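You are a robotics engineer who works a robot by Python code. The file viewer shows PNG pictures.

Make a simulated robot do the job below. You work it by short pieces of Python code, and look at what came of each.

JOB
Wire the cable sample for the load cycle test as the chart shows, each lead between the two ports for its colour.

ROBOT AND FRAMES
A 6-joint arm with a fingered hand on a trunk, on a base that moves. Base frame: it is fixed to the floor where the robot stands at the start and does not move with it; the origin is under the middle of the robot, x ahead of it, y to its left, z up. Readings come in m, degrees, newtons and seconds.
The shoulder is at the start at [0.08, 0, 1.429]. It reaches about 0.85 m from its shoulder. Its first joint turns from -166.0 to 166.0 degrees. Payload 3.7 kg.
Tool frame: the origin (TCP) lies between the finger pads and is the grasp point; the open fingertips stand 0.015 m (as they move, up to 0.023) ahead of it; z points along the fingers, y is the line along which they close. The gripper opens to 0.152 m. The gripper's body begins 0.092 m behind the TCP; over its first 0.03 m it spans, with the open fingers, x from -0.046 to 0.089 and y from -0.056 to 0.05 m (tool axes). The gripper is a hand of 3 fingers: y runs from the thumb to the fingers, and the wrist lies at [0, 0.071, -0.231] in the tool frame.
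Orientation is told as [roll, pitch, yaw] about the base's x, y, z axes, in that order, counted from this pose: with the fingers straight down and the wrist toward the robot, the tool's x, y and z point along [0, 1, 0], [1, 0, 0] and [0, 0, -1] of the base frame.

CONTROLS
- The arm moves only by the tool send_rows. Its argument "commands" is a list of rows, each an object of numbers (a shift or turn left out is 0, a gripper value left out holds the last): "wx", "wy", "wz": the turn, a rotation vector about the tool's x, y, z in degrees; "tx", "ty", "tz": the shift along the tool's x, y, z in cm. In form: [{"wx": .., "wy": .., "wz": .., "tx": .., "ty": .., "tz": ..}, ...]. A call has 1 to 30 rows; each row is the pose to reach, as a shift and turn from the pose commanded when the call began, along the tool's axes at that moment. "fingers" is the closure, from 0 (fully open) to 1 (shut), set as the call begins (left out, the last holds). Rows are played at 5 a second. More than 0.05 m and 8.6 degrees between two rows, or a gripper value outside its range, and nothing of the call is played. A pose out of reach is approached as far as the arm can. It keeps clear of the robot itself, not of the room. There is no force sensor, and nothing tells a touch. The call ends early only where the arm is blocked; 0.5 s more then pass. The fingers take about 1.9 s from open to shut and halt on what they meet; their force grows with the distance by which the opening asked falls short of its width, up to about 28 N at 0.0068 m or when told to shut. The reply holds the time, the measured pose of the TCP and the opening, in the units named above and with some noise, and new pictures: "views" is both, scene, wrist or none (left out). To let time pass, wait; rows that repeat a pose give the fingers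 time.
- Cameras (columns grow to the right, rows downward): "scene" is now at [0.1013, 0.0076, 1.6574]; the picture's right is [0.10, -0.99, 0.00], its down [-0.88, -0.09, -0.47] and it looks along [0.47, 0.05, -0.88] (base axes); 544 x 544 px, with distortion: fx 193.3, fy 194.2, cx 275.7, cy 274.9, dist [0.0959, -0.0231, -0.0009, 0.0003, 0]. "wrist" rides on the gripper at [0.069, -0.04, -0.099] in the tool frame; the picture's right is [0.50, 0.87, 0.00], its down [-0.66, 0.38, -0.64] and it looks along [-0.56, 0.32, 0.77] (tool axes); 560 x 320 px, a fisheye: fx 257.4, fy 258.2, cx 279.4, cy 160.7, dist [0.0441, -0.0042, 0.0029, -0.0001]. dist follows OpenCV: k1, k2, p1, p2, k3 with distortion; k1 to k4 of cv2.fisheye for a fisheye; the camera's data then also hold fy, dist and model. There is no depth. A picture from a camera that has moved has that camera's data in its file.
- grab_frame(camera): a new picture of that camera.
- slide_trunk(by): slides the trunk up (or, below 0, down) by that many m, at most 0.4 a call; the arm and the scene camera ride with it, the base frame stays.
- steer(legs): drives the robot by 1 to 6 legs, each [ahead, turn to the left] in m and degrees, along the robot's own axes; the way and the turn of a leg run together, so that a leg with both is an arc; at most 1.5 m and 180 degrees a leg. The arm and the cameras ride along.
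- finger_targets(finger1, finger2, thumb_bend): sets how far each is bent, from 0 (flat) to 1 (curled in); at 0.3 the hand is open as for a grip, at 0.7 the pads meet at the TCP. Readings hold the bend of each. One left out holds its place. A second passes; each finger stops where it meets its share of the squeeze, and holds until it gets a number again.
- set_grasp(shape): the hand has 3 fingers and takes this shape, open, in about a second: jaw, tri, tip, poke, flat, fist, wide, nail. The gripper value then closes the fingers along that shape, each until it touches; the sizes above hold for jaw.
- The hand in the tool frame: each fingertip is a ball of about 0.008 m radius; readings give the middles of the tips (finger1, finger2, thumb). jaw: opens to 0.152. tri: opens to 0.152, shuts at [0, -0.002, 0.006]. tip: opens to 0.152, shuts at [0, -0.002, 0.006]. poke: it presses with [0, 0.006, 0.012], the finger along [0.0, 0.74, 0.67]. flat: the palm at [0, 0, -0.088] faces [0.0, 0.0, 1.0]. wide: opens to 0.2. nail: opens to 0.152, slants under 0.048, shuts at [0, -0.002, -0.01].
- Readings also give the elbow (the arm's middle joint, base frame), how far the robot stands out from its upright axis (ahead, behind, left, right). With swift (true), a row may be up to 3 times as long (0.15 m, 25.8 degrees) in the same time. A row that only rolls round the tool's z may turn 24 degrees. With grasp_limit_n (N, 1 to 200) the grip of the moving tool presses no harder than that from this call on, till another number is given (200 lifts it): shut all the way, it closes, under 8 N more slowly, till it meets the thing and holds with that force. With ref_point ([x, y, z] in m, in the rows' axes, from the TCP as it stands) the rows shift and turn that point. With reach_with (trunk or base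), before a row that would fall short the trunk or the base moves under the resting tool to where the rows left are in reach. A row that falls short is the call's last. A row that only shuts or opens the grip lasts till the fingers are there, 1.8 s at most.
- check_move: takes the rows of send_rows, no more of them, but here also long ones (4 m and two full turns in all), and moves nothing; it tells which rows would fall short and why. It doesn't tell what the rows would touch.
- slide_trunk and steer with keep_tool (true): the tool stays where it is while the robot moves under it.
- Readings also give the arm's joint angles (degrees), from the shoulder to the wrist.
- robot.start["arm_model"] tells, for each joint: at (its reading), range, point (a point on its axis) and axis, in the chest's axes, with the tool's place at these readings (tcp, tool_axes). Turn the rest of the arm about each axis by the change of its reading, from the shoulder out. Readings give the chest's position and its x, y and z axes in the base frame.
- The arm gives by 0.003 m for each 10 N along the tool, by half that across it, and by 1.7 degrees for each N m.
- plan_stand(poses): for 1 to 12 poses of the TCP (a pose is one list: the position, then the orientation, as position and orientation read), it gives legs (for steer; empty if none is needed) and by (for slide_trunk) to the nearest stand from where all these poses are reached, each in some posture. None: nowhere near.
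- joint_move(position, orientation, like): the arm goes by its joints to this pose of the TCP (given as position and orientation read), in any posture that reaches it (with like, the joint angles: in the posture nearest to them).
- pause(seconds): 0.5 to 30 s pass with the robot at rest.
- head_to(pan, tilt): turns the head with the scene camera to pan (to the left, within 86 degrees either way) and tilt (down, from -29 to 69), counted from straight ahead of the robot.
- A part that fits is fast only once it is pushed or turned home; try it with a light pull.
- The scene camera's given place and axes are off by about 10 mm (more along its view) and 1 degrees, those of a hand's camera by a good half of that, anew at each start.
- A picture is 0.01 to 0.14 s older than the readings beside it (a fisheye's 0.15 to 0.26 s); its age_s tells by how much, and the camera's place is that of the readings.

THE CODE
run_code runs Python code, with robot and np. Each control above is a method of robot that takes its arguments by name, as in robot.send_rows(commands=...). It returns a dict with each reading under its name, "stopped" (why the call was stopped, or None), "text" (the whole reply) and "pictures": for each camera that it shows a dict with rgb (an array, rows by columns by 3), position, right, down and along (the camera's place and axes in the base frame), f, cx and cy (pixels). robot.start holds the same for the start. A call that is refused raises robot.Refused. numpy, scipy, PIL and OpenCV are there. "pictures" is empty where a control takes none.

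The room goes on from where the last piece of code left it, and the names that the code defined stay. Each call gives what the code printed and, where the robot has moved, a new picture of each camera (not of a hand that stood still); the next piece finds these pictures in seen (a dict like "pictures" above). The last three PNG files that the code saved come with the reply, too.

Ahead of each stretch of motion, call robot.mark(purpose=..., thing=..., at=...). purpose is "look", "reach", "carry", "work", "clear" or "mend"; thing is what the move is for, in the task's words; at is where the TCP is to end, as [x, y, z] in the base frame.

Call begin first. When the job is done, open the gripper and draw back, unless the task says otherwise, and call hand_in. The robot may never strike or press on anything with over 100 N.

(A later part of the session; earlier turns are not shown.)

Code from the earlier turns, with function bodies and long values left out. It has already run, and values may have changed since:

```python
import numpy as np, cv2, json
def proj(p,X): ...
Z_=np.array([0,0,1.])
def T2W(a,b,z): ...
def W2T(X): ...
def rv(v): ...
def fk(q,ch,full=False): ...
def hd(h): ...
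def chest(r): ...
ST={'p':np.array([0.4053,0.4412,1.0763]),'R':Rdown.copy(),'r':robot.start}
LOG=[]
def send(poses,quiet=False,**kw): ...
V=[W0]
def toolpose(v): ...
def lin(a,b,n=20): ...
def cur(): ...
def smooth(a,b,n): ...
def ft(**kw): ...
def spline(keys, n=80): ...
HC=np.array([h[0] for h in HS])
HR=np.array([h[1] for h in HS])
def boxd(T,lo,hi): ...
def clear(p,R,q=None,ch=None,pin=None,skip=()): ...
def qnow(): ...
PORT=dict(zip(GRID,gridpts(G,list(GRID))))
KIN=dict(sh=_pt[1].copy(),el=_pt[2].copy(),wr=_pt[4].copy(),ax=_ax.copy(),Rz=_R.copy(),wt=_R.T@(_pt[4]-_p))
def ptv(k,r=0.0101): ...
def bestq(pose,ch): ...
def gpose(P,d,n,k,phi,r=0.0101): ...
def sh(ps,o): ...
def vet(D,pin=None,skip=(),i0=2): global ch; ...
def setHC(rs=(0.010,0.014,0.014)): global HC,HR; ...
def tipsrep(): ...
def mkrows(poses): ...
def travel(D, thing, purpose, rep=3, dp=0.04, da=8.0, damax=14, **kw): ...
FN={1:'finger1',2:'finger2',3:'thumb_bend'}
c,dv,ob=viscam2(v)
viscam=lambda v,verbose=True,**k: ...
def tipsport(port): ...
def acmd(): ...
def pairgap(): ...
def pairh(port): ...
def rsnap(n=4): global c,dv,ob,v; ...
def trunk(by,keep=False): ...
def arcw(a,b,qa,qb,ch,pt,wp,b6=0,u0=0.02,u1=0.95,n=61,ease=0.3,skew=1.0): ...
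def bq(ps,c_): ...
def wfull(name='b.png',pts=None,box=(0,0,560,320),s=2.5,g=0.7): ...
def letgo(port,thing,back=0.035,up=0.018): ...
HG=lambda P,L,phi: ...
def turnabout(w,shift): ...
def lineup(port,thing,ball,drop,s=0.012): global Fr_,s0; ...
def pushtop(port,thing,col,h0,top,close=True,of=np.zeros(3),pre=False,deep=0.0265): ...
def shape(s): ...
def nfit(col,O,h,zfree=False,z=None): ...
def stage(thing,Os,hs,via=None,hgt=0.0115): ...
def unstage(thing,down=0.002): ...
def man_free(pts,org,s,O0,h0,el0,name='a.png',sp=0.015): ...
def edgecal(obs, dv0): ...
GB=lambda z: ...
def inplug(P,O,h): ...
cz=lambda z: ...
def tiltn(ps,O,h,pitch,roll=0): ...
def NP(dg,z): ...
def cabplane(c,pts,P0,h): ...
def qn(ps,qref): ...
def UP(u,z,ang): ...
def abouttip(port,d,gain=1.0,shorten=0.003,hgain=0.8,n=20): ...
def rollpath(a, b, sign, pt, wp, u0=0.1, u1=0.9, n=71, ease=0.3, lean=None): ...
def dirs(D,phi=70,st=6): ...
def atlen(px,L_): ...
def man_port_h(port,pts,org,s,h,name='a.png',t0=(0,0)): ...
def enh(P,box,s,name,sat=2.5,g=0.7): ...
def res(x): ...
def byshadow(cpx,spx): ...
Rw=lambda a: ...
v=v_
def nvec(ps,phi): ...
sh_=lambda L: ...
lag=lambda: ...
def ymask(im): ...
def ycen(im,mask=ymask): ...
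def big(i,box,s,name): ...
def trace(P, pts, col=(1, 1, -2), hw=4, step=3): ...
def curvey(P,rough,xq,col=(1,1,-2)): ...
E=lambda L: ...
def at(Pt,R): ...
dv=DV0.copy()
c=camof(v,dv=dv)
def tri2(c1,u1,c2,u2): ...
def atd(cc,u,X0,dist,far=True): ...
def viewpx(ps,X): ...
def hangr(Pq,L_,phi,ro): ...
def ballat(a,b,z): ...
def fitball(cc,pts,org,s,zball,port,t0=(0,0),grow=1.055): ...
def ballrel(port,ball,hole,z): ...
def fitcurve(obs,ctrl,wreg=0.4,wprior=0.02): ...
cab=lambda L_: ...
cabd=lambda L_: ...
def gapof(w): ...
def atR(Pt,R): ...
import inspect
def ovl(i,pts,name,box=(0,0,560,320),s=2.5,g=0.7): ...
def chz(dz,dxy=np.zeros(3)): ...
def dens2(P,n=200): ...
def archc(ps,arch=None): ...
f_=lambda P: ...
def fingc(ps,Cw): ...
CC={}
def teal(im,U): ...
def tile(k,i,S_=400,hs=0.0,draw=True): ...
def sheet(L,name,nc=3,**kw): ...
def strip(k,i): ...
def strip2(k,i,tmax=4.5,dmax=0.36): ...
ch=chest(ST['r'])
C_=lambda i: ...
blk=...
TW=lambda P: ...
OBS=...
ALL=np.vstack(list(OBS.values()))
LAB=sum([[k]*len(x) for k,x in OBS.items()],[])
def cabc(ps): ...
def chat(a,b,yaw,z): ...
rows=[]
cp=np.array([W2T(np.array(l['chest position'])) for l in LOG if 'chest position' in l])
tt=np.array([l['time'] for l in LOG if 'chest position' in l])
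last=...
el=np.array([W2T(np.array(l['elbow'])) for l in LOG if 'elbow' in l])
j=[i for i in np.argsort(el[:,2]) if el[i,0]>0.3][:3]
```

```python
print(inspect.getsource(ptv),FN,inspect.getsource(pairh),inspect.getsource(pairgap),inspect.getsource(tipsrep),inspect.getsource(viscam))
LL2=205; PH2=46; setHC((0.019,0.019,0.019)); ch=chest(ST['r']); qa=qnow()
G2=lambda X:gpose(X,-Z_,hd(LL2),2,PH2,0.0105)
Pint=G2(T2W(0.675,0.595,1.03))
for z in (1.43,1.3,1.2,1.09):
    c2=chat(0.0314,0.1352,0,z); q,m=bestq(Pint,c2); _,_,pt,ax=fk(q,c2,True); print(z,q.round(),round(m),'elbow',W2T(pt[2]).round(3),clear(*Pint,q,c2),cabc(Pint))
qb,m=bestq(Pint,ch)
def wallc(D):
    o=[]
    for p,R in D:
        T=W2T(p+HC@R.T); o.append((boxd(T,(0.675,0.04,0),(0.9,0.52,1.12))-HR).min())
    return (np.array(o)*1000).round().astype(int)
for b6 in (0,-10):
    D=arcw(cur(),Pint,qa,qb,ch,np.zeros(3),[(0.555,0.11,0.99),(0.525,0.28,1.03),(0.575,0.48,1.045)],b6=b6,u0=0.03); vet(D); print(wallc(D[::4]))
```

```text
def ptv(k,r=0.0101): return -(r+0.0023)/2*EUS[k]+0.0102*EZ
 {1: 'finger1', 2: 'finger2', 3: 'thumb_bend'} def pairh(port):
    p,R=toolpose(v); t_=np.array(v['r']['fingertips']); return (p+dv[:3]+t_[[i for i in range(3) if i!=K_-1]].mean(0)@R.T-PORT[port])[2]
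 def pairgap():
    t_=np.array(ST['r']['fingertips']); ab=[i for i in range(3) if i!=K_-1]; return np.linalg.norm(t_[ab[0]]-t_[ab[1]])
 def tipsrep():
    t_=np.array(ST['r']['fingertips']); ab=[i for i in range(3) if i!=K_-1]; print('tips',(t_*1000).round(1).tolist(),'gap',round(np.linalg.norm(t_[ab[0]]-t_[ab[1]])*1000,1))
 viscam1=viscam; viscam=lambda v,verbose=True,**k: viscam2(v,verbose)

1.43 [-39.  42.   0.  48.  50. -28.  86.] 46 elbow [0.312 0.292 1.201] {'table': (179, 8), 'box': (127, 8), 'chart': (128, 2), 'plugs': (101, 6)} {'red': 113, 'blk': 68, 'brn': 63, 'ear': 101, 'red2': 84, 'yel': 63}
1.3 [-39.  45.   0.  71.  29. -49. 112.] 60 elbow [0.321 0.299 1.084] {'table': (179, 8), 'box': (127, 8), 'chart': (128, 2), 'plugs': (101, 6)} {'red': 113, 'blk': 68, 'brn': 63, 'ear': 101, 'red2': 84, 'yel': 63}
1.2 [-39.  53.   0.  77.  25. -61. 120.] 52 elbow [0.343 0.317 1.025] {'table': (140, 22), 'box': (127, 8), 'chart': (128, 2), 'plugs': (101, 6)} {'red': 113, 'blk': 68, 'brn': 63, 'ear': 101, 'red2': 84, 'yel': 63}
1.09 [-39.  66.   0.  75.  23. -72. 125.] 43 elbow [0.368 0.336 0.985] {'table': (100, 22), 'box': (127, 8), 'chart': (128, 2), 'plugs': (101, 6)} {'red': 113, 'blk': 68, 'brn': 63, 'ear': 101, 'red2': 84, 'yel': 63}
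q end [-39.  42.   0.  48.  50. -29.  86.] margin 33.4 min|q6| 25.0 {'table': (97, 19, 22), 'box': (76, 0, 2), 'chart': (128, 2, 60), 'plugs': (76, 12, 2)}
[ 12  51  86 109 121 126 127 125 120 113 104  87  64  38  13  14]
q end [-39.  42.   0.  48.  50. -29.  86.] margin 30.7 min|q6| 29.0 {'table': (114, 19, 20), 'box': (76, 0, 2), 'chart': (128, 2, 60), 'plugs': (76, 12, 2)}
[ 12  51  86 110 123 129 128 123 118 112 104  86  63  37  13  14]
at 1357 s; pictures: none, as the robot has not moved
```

```python
ok=travel(D,'red plug in OUT+','mend',dp=0.04,da=10)
if ok:
    rsnap(5); wfull('a.png',np.array([PORT['OUT+']+z*Z_ for z in (0,0.028,0.038)])); print(ST['r']['stands out'] if 'stands out' in ST['r'] else '')
```

```text
t 1364.2 stopped None tcp [0.6592 0.5924 1.0316] err mm [-5.1  2.4 -0.9] rot [-0.1 -0.1  0.1] q [-39.2, 41.0, 0.0, 50.3, 48.6, -28.8, 87.3] w 0.0205 bend [0.65, 0.64, 0.65] chz 1.4288
rings {'SCREEN': 20, 'B1': 16, 'B4': 15, 'TAP2': 27, 'A1': 5, 'A3': 24, 'A4': 21, 'OUT-': 12, 'EARTH': 10, 'OUT+': 24} dv [-2.3 -1.5 -0. ] [0.01 0.01 0.05] med 0.11 actual-cmd [-6.9 -1.9 -0.3]
[0.656, 0.268, 0.513, 0.304]
at 1364 s; pictures: scene, wrist, a.png
```

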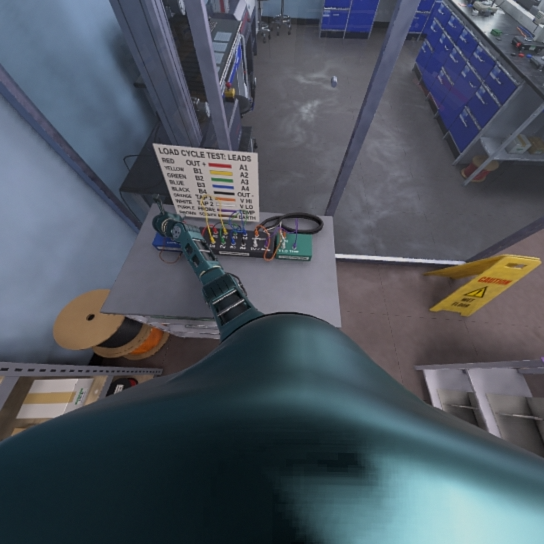

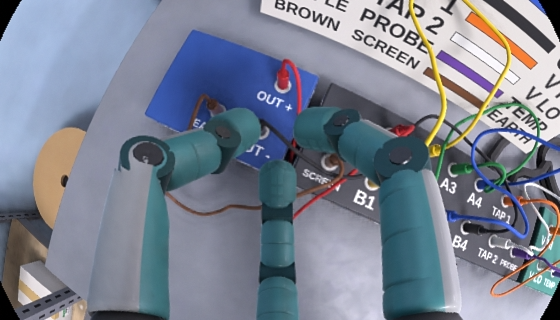

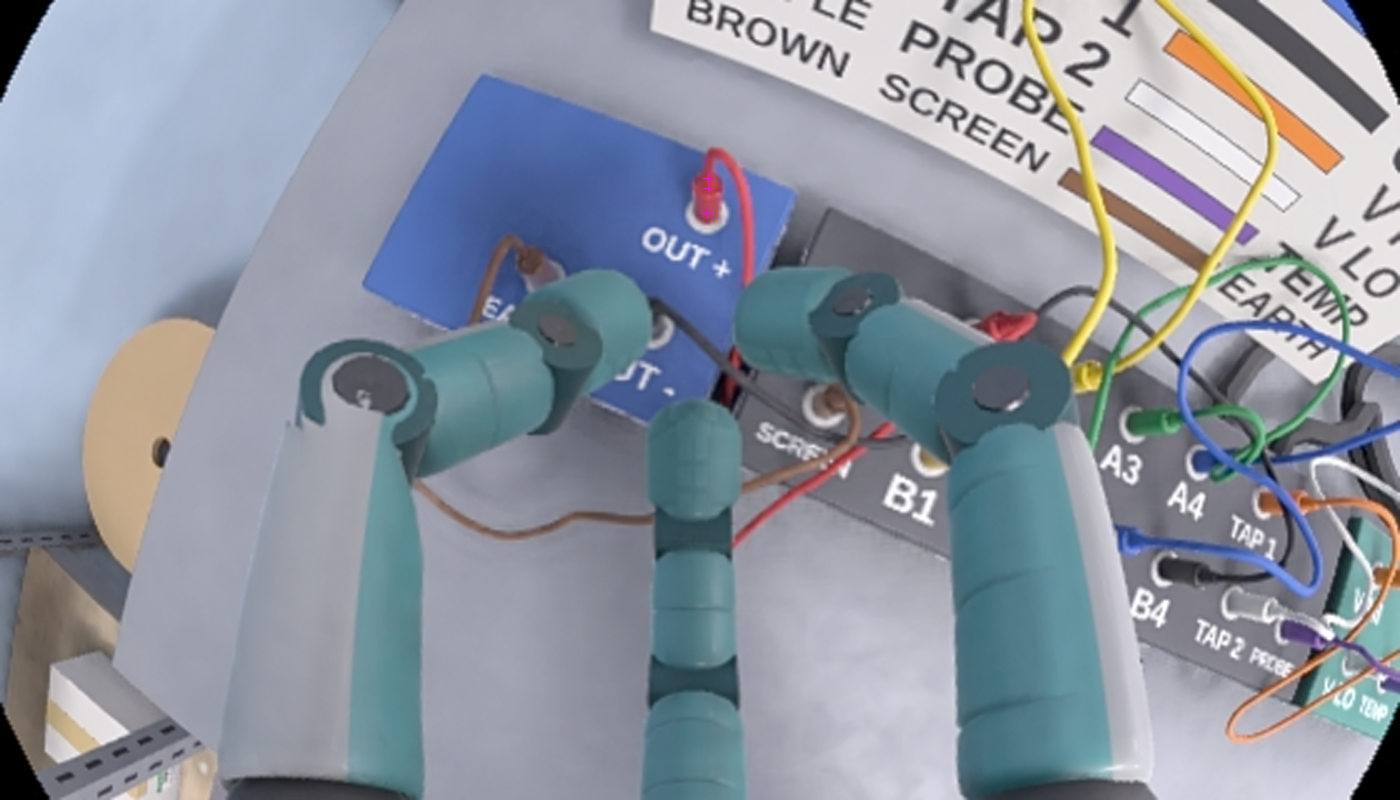

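```python
iO1=len(V)-1; CC[iO1]=(c,ob)
robot.mark(purpose='mend',thing='red plug in OUT+',at=G2(PORT['OUT+']+0.085*Z_)[0].tolist())
r=trunk(1.095-ST['r']['chest position'][2],True); ch=chest(ST['r']); print(r['stopped'],r['elbow'])
rsnap(5); iO2=len(V)-1; CC[iO2]=(c,ob); wfull('a.png',OBS['red'][::6].tolist()+OBS['blk'][::6].tolist(),(200,30,400,200),6,0.75)
```

```text
t 1369.6 stopped None tcp [0.6583 0.5922 1.0311] err mm [-6.   2.2 -1.4] rot [ 0.  -0.   0.2] q [-39.2, 64.9, 0.0, 77.0, 22.3, -71.9, 124.9] w 0.0205 bend [0.65, 0.64, 0.65] chz 1.0954
None [0.479, 0.1259, 0.9856]
rings {'SCREEN': 21, 'B1': 16, 'B4': 16, 'A1': 5, 'A3': 25, 'A4': 21, 'OUT-': 12, 'EARTH': 10, 'OUT+': 24} dv [-1.  -1.5 -0.6] [ 0.   -0.02  0.02] med 0.12 actual-cmd [-6.2 -0.7 -0.4]
at 1370 s; pictures: scene, wrist, a.png
```

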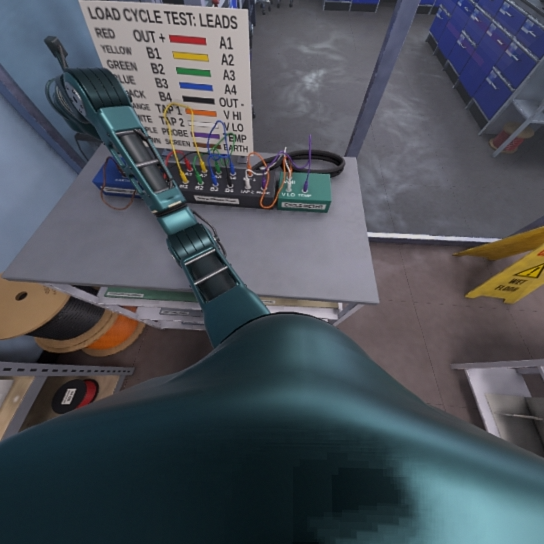

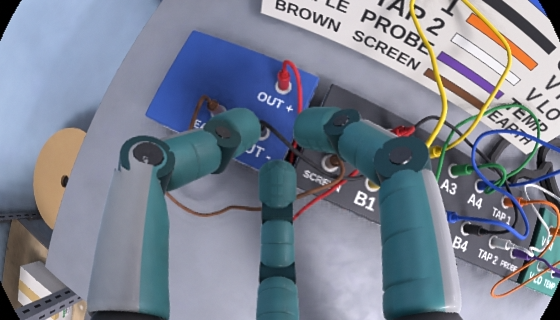

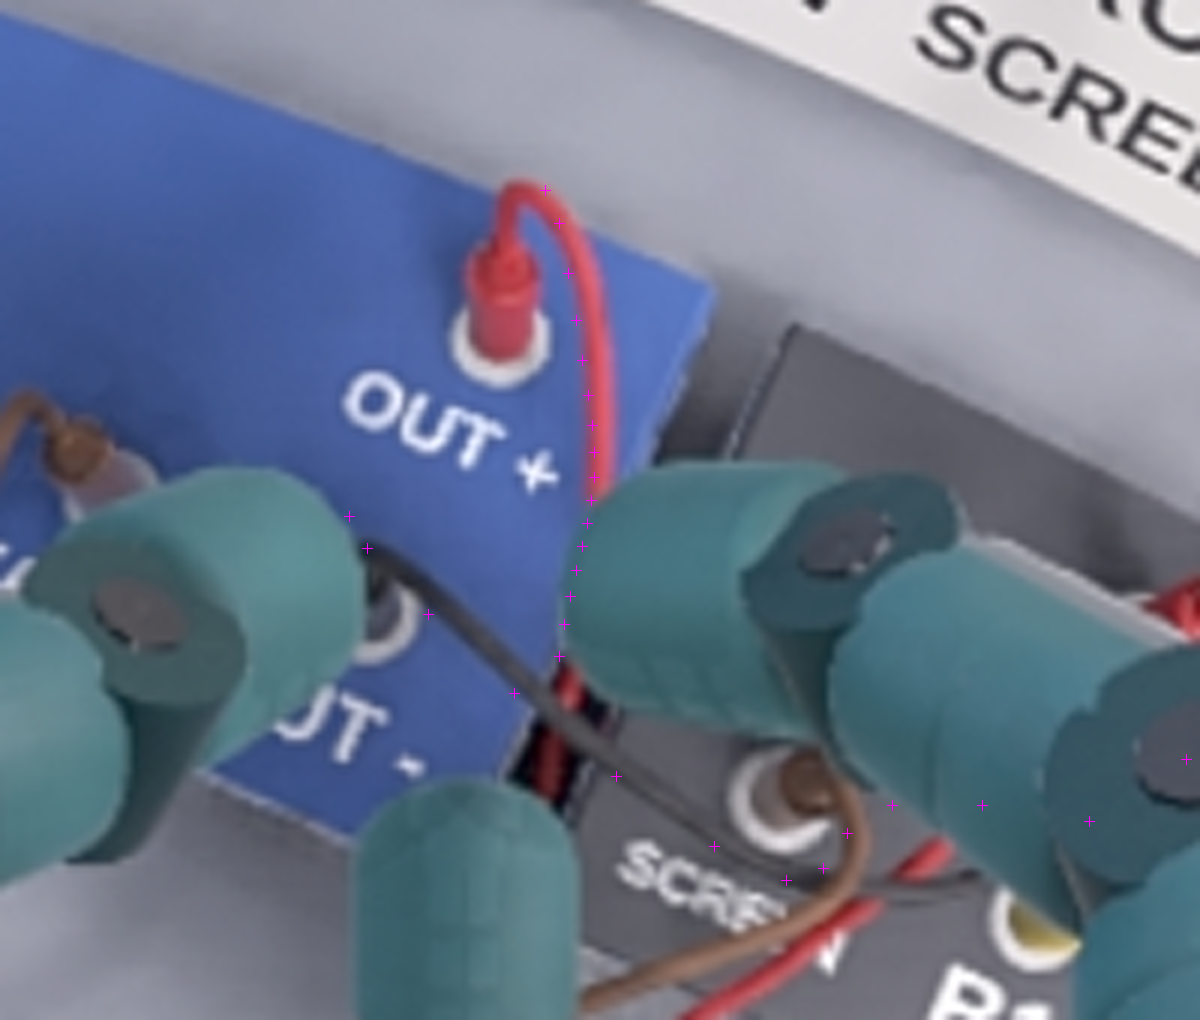

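```python
K_=2; LL=LL2; n=hd(LL); sd=np.cross(Z_,n)  # sd: to the robot's right
OBS['red']=OBS['red']+0.002*sd; OBS['blk']=OBS['blk']-0.003*n; ALL=np.vstack(list(OBS.values()))
offt=acmd(); offt[2]=0.0
TP=lambda z_,o_=np.zeros(3):sh(G2(PORT['OUT+']+z_*Z_+o_),offt)
tg=TP(0.083,-0.001*n); via=sh(G2(T2W(0.73,0.617,0.99)),offt); D=spline([cur(),via,tg]); setHC((0.019,0.019,0.019)); m_,c_=vet(D); print([min(cabc((p+offt,R)).values()) for p,R in D[::8]+[D[-1]]]); print([(z,cabc(G2(PORT['OUT+']+z*Z_-0.001*n))) for z in (0.07,0.06,0.05,0.04)])
if m_>8:
    travel(D,'red plug in OUT+','mend',dp=0.018); rsnap(5); print(W2T(sd)); wfull('a.png',np.array([PORT['OUT+']+z*Z_ for z in (0.04,)]),(200,80,370,220),7,0.75); tipsport('OUT+')
```

```text
q end [-36.  83.   0.  16.  43. -36.  94.] margin 14.0 min|q6| 36.0 {'table': (103, 22, 2), 'box': (52, 8, 79), 'chart': (42, 2, 78), 'plugs': (15, 6, 79)}
[64, 56, 51, 44, 35, 27, 21, 16, 11, 6, -1]
[(0.07, {'red': 2, 'blk': -12, 'brn': 25, 'ear': 49, 'red2': 50, 'yel': 56}), (0.06, {'red': 1, 'blk': -4, 'brn': 19, 'ear': 42, 'red2': 43, 'yel': 54}), (0.05, {'red': 4, 'blk': -1, 'brn': 16, 'ear': 35, 'red2': 36, 'yel': 53}), (0.04, {'red': 5, 'blk': -1, 'brn': 12, 'ear': 30, 'red2': 30, 'yel': 52})]
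t 1371.8 stopped None tcp [0.7449 0.6258 0.9579] err mm [-5.9  1.1 -0.6] rot [ 0.  -0.   0.2] q [-36.7, 77.6, 0.0, 27.9, 37.6, -40.9, 101.1] w 0.0205 bend [0.65, 0.64, 0.65] chz 1.0955
rings {'SCREEN': 26, 'B3': 6, 'B4': 10, 'TAP2': 5, 'A2': 3, 'A3': 7, 'A4': 5, 'OUT-': 23, 'EARTH': 23, 'OUT+': 7} dv [-0.9 -1.7  0.7] [ 0.16 -0.08 -0.  ] med 0.14 actual-cmd [-6.7 -0.7  1.1]
[ 0.4226 -0.9063  0.    ]
tip centres rel port [[6.9, -14.1, 89.6], [-18.6, -8.0, 69.2], [-8.2, 15.7, 89.1]] pair mid [-0.6  0.8 89.3]
at 1372 s; pictures: scene, wrist, a.png
```

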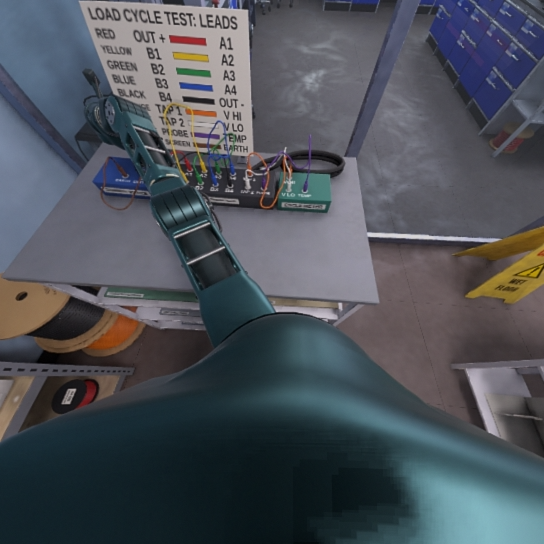

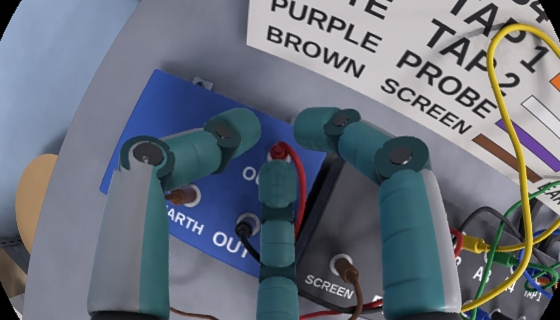

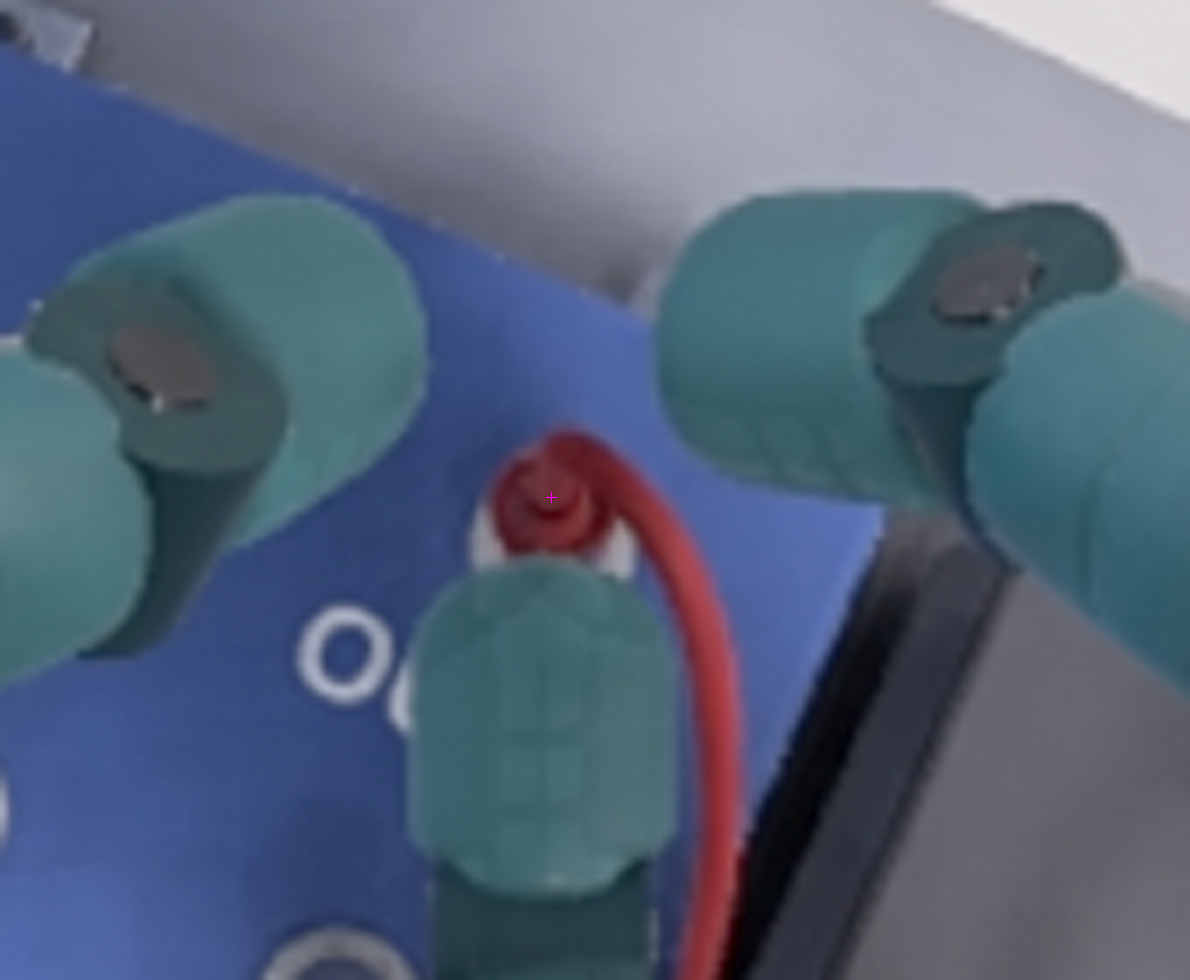

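```python
of=-0.0012*n+0.0006*sd; tg=TP(0.0395,of); vet(lin(cur(),tg,8),skip=('OUT+',))
robot.mark(purpose='mend',thing='top of red plug in OUT+',at=tg[0].tolist()); send(smooth(cur(),tg,9)+[tg]*3); rsnap(5); wfull('a.png',np.array([PORT['OUT+']+z*Z_ for z in (0.04,)]),(200,80,370,220),7,0.7); tipsport('OUT+')
```

```text
out of reach
t 1374.4 stopped None tcp [0.7451 0.6255 0.914 ] err mm [-6.2  1.3 -1. ] rot [ 0.  -0.   0.2] q [-36.6, 75.4, 0.0, 23.5, 42.9, -36.1, 94.3] w 0.02 bend [0.65, 0.65, 0.65] chz 1.0955
rings {'SCREEN': 26, 'B2': 8, 'B3': 3, 'A1': 8, 'A2': 9, 'A3': 12, 'A4': 7, 'OUT-': 23, 'EARTH': 13, 'OUT+': 13} dv [-1.5 -1.5  0.2] [0.08 0.01 0.08] med 0.13 actual-cmd [-6.8 -0.2  1.1]
tip centres rel port [[7.3, -14.2, 46.1], [-18.2, -8.0, 25.7], [-7.8, 15.6, 45.7]] pair mid [-0.3  0.7 45.9]
at 1374 s; pictures: scene, wrist, a.png
```

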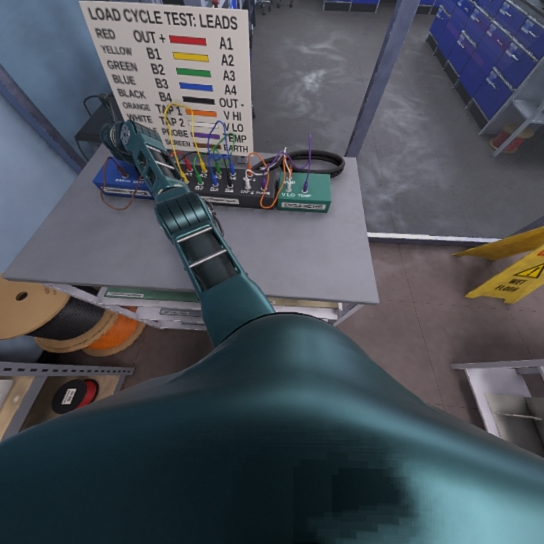

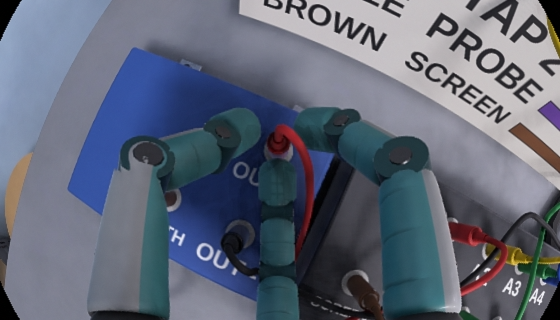

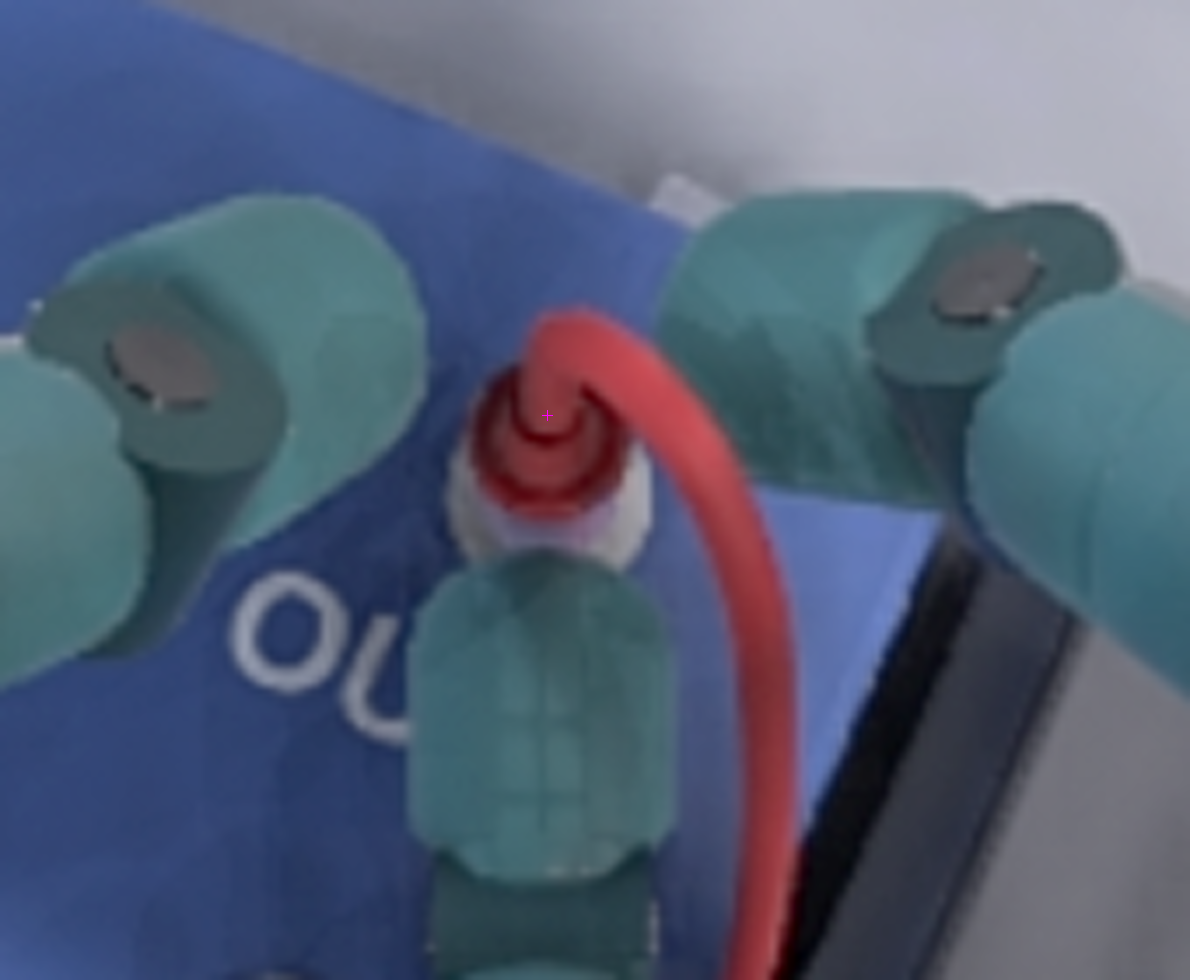

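```python
ck=robot.check_move(commands=mkrows([TP(z,of) for z in (0.036,0.032,0.029,0.026)]))['text']; print(ck[:400])
if 'every row' in ck.split('\n')[0]:
    tg=TP(0.0385,of); robot.mark(purpose='mend',thing='pinch top of red plug in OUT+',at=tg[0].tolist()); send([tg]*2,quiet=True)
    ft(finger1=0.705,thumb_bend=0.705); tipsrep(); rsnap(5); tipsport('OUT+'); wfull('a.png',np.array([PORT['OUT+']+z*Z_ for z in (0.04,)]),(225,100,335,190),11,0.7)
```

```text
every row is in reach
fingertips at the last pose, as now bent (base frame): [[0.962, 0.186, 0.903], [0.944, 0.203, 0.883], [0.964, 0.219, 0.903]]
t 1376.2 stopped None tcp [0.746  0.6268 0.9146] err mm [-5.3  2.6  0.6] rot [ 0.  -0.1  0.2] q [-36.6, 75.9, 0.0, 22.4, 43.7, -35.5, 93.3] w 0.0018 bend [0.69, 0.65, 0.7] chz 1.0955
tips r,z [(0.0101, 0.0071), (0.0187, 0.0056), (0.0091, 0.0048)]
tips [[8.9, 4.7, 7.1], [-16.4, 9.0, 5.6], [0.7, -9.1, 4.8]] gap 16.2
rings {'SCREEN': 26, 'B2': 12, 'A1': 27, 'A2': 9, 'A3': 11, 'A4': 6, 'OUT-': 21, 'OUT+': 6} dv [-0.1 -1.5  1.1] [ 0.12 -0.01  0.11] med 0.11 actual-cmd [-5.7  0.1  1.6]
tip centres rel port [[2.7, -8.2, 41.6], [-17.1, -7.7, 25.3], [-5.7, 5.5, 43.0]] pair mid [-1.5 -1.3 42.3]
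at 1376 s; pictures: scene, wrist, a.png
```

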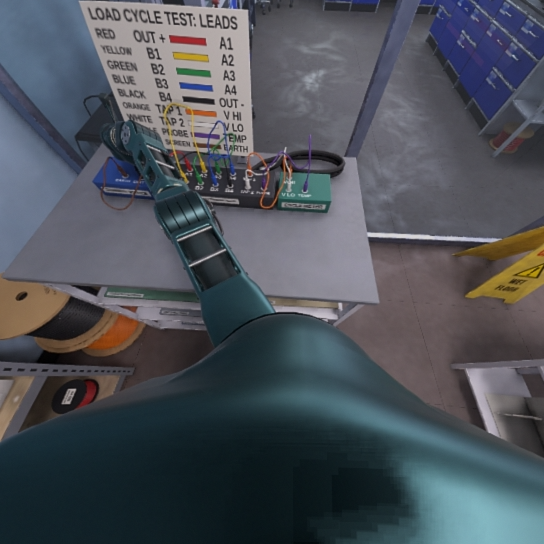

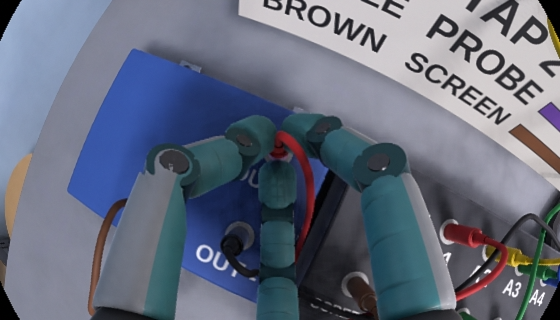

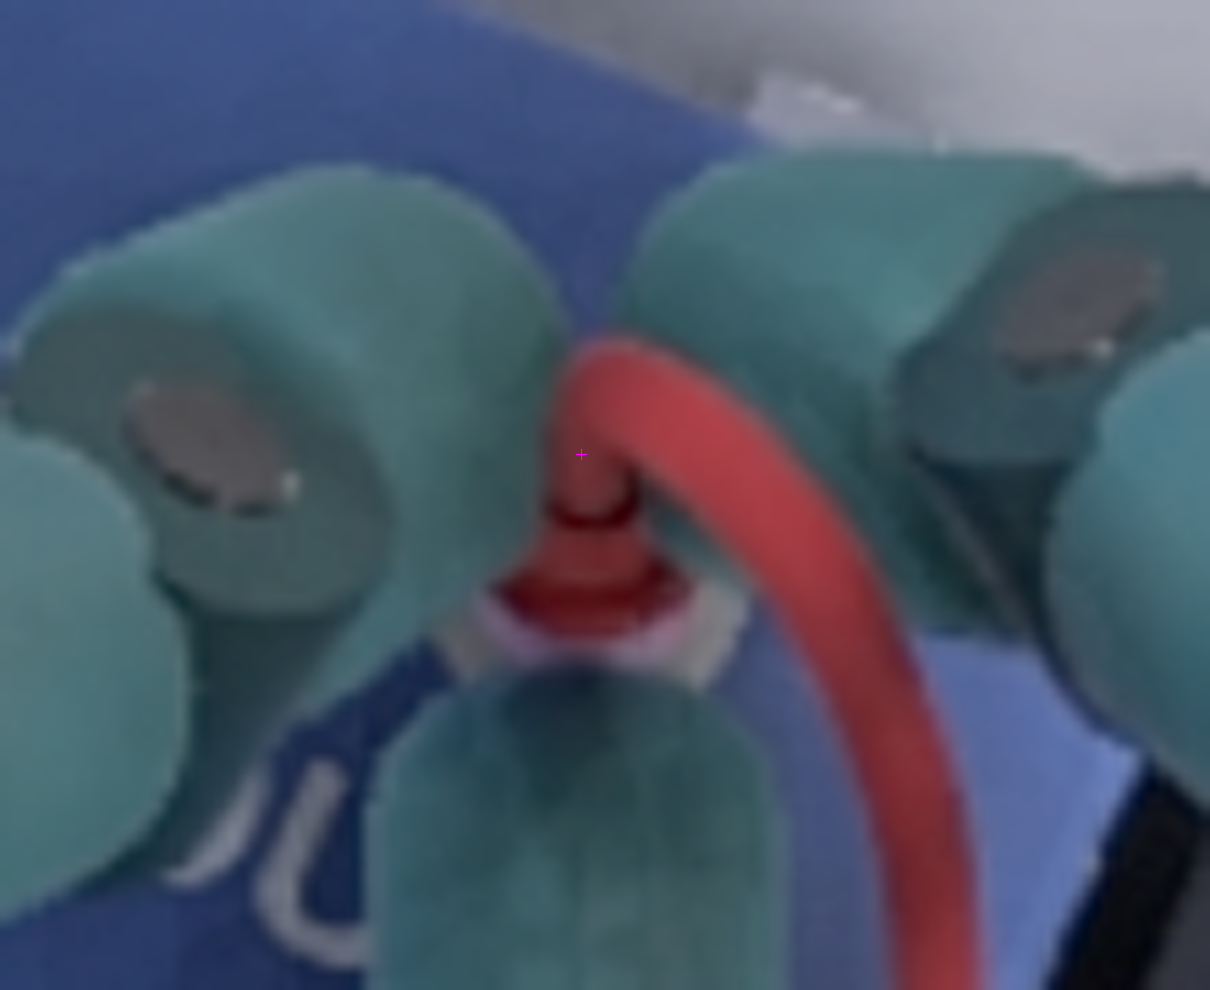

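```python
print(proj(c,toolpose(v)[0]+dv[:3]+np.array(v['r']['fingertips'])@toolpose(v)[1].T).round(1))
rows=[TP(z,of+k*n) for z,k in ((0.037,0.0003),(0.035,0.0006),(0.033,0.0008),(0.031,0.0009))]; rows+=[rows[-1]]*3
robot.mark(purpose='mend',thing='press red plug home in OUT+',at=rows[-1][0].tolist()); send(rows); tipsrep(); rsnap(5); tipsport('OUT+'); print((W2T(toolpose(v)[0]+dv[:3]-PORT['OUT+'])*1000).round(1)); wfull('a.png',np.array([PORT['OUT+']+z*Z_ for z in (0.039,)]),(225,100,335,190),11,0.7)
```

```text
[[294.9 142.4]
 [276.8 179.7]
 [262.  145.5]]
t 1377.6 stopped None tcp [0.7463 0.6262 0.9123] err mm [-4.2  2.4  5.8] rot [ 0.4 -0.6 -0. ] q [-36.7, 75.0, 0.0, 23.6, 43.6, -35.3, 93.3] w 0.0018 bend [0.69, 0.65, 0.69] chz 1.0947
tips [[9.2, 5.7, 6.2], [-16.4, 9.0, 5.6], [0.7, -9.1, 4.8]] gap 17.1
rings {'SCREEN': 24, 'B2': 12, 'A1': 25, 'A2': 9, 'A3': 12, 'A4': 4, 'OUT-': 18, 'OUT+': 5} dv [-1.1 -2.3 -0.1] [ 0.09  0.01 -0.04] med 0.14 actual-cmd [-5.2  0.1  8. ]
tip centres rel port [[2.2, -9.8, 41.0], [-17.2, -8.0, 24.0], [-6.0, 5.2, 42.0]] pair mid [-1.9 -2.3 41.5]
[-9.1 -4.6 41.5]
at 1378 s; pictures: scene, wrist, a.png
```

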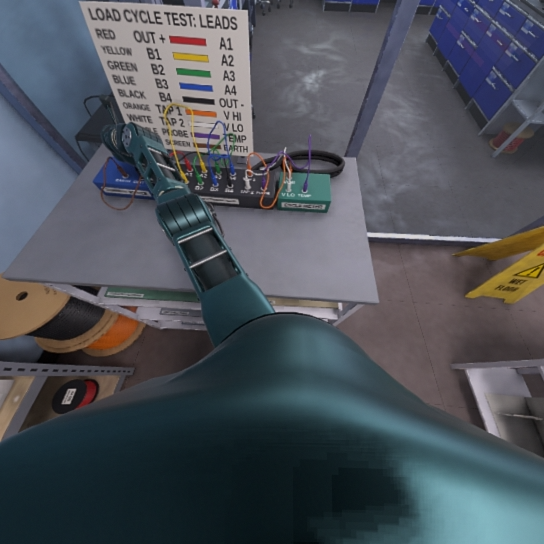

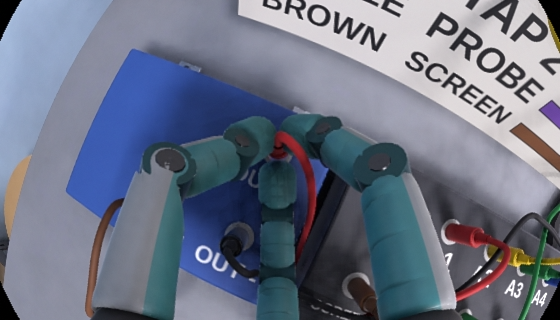

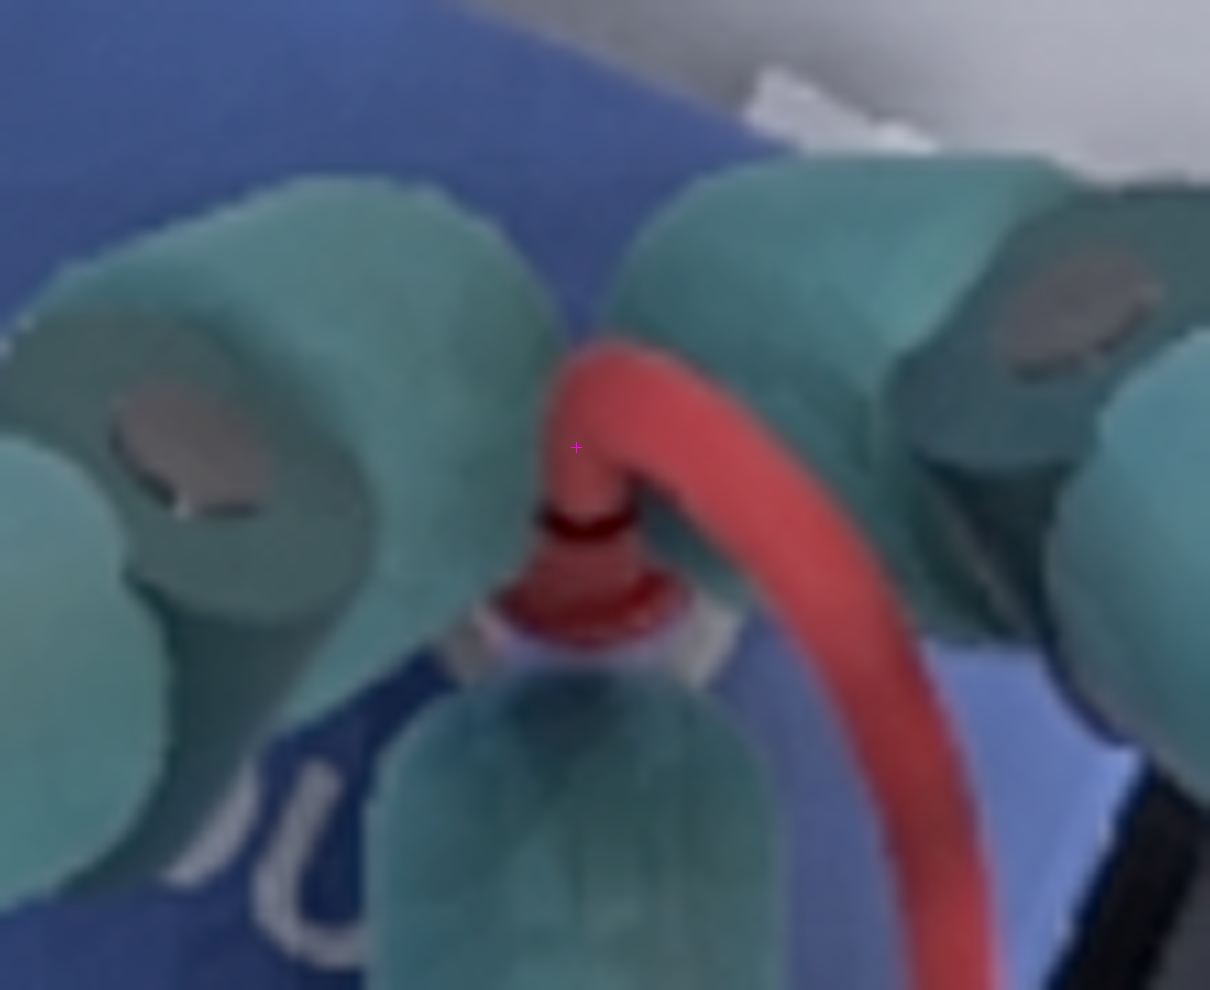

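```python
rows=[TP(0.031,of+k*n-0.0002*sd) for k in (0.0003,-0.0004,-0.0011,-0.0016)]; rows+=[rows[-1]]*3
ck=robot.check_move(commands=mkrows(rows))['text'].split('\n')[0]; print(ck)
if 'every row' in ck:
    robot.mark(purpose='mend',thing='press red plug home in OUT+',at=rows[-1][0].tolist()); send(rows); tipsrep(); rsnap(5); tipsport('OUT+'); print((W2T(toolpose(v)[0]+dv[:3]-PORT['OUT+'])*1000).round(1)); wfull('a.png',np.array([PORT['OUT+']+z*Z_ for z in (0.039,)]),(225,100,335,190),11,0.7)
```

```text
every row is in reach
t 1379.2 stopped None tcp [0.746  0.6258 0.9132] err mm [-6.6  0.8  6.7] rot [ 0.4 -0.6  0.1] q [-36.6, 77.0, 0.0, 18.9, 46.4, -33.5, 90.0] w 0.0023 bend [0.68, 0.65, 0.7] chz 1.0953
tips [[8.7, 5.3, 8.0], [-16.1, 10.2, 6.5], [-0.7, -9.2, 7.7]] gap 17.3
rings {'SCREEN': 23, 'B2': 12, 'A1': 26, 'A2': 10, 'A3': 12, 'A4': 3, 'OUT-': 17, 'OUT+': 5} dv [ 0.4 -0.8 -0.1] [ 0.13 -0.    0.05] med 0.11 actual-cmd [-6.7 -0.5  7.6]
tip centres rel port [[3.6, -8.1, 39.1], [-15.8, -8.2, 22.8], [-4.5, 7.1, 38.7]] pair mid [-0.5 -0.5 38.9]
[-8.5 -3.9 41.1]
at 1379 s; pictures: scene, wrist, a.png
```

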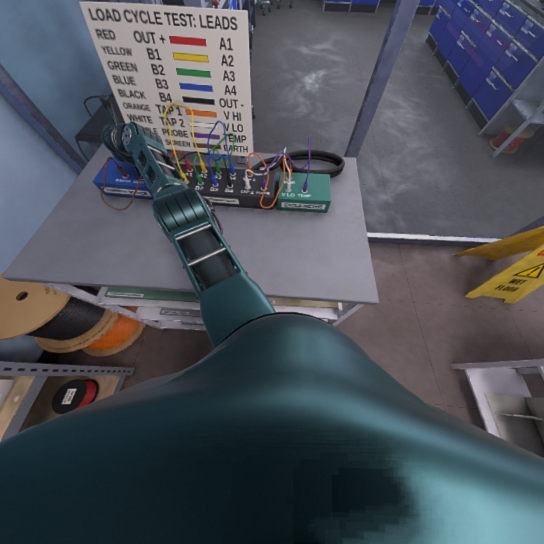

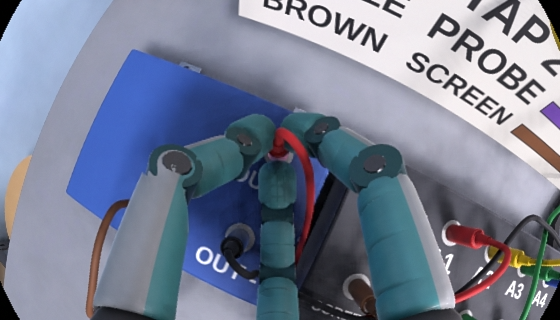

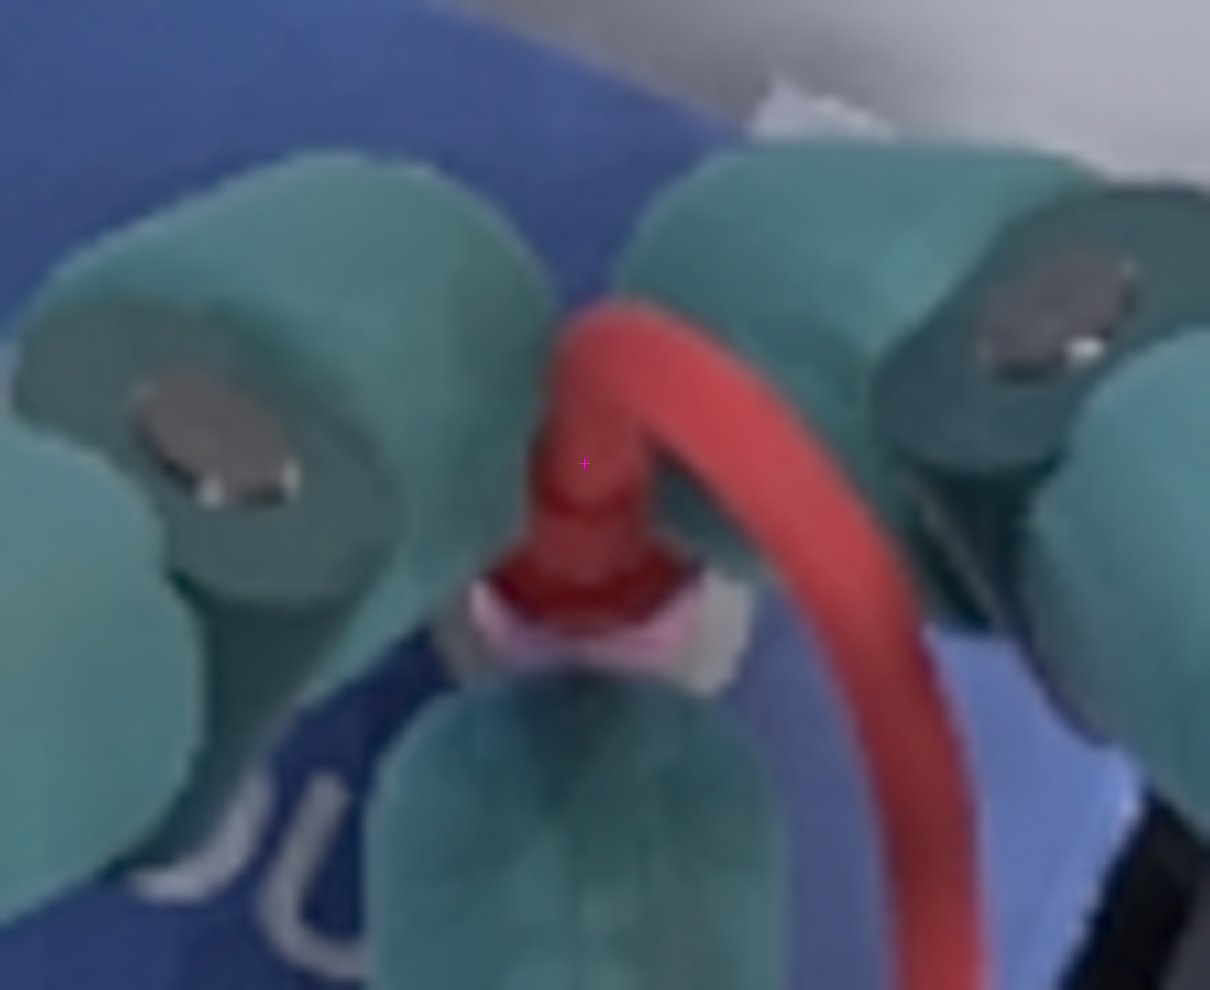

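```python
of3=of-0.0016*n-0.0002*sd
rows=[TP(0.0295,of3+0.0001*n),TP(0.028,of3+0.0002*n)]; rows+=[rows[-1]]*3
ck=robot.check_move(commands=mkrows(rows))['text'].split('\n')[0]; print(ck)
if 'every row' in ck:
    robot.mark(purpose='mend',thing='press red plug home in OUT+',at=rows[-1][0].tolist()); send(rows); tipsrep(); rsnap(5); tipsport('OUT+'); hh=pairh('OUT+'); print((W2T(toolpose(v)[0]+dv[:3]-PORT['OUT+'])*1000).round(1)); wfull('a.png',np.array([PORT['OUT+']+z*Z_ for z in (0.039,)]),(225,100,335,190),11,0.7)
```

```text
every row is in reach
t 1380.6 stopped None tcp [0.7463 0.6263 0.9102] err mm [-6.1  1.4  6.7] rot [ 0.4 -0.6  0.2] q [-36.6, 78.1, 0.0, 15.6, 49.0, -31.9, 86.9] w 0.0039 bend [0.68, 0.64, 0.7] chz 1.0958
tips [[9.3, 5.8, 8.1], [-17.3, 10.7, 6.5], [0.2, -9.5, 7.6]] gap 17.8
rings {'SCREEN': 26, 'B2': 12, 'A1': 26, 'A2': 9, 'A3': 12, 'OUT-': 16, 'OUT+': 5} dv [-0.3 -2.3 -0.5] [0.07 0.04 0.07] med 0.1 actual-cmd [-6.2 -0.6  8.7]
tip centres rel port [[4.4, -8.9, 37.4], [-16.3, -8.6, 19.9], [-3.6, 7.0, 37.6]] pair mid [ 0.4 -1.  37.5]
[-8.2 -4.2 39.2]
at 1381 s; pictures: scene, wrist, a.png
```

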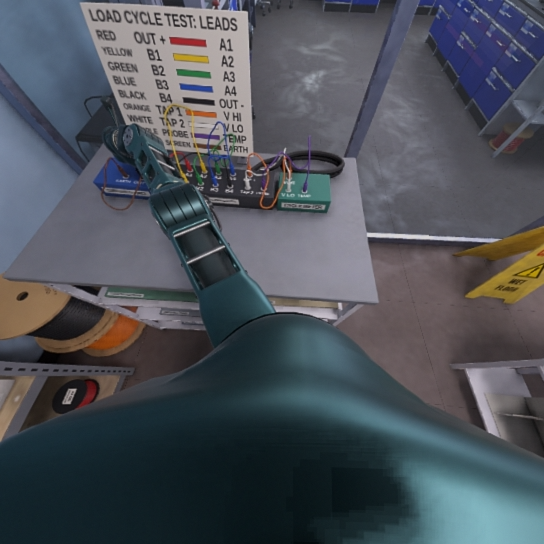

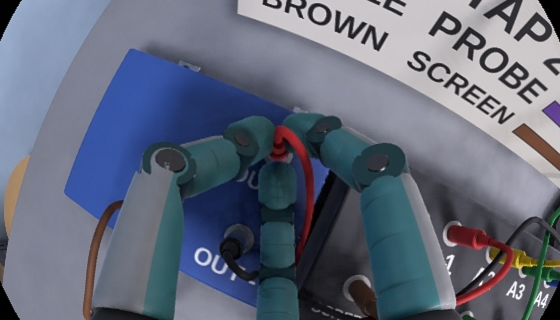

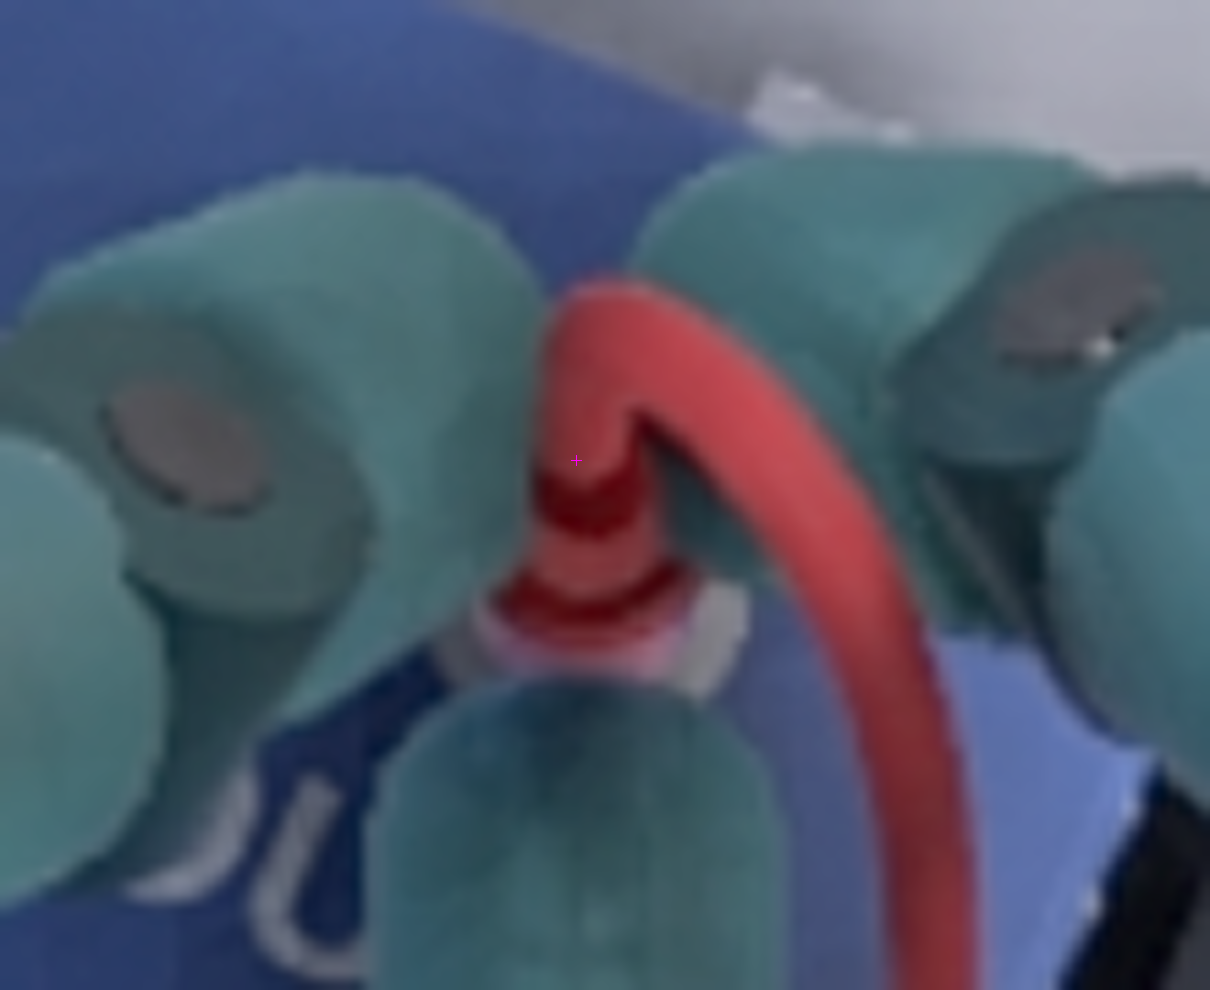

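```python
o4=of3+0.0005*n
robot.mark(purpose='work',thing='light pull on red plug in OUT+',at=TP(0.0385,o4)[0].tolist())
send([TP(0.032,o4),TP(0.036,o4)]+[TP(0.0385,o4)]*3); tipsrep(); rsnap(5); tipsport('OUT+'); print((W2T(toolpose(v)[0]+dv[:3]-PORT['OUT+'])*1000).round(1)); wfull('a.png',np.array([PORT['OUT+']+z*Z_ for z in (0.039,)]),(225,100,335,190),11,0.7)
```

```text
t 1381.7 stopped None tcp [0.7469 0.6268 0.9113] err mm [-5.3  2.  -2.7] rot [-0.2 -0.   0.1] q [-36.6, 76.5, 0.0, 20.3, 44.9, -34.6, 91.9] w 0.0022 bend [0.68, 0.64, 0.7] chz 1.0964
tips [[8.6, 6.0, 6.1], [-17.3, 10.7, 6.5], [0.7, -10.7, 6.7]] gap 18.5
rings {'SCREEN': 26, 'B2': 11, 'A1': 27, 'A2': 9, 'A3': 12, 'A4': 4, 'OUT-': 16, 'OUT+': 5} dv [ 0.1 -1.3  0.7] [ 0.14 -0.01  0.06] med 0.13 actual-cmd [-5.8 -0.4 -1.3]
tip centres rel port [[2.8, -9.5, 38.7], [-16.3, -8.7, 20.6], [-3.7, 7.8, 39.3]] pair mid [-0.5 -0.8 39. ]
[-8.  -4.1 39.7]
at 1382 s; pictures: scene, wrist, a.png
```

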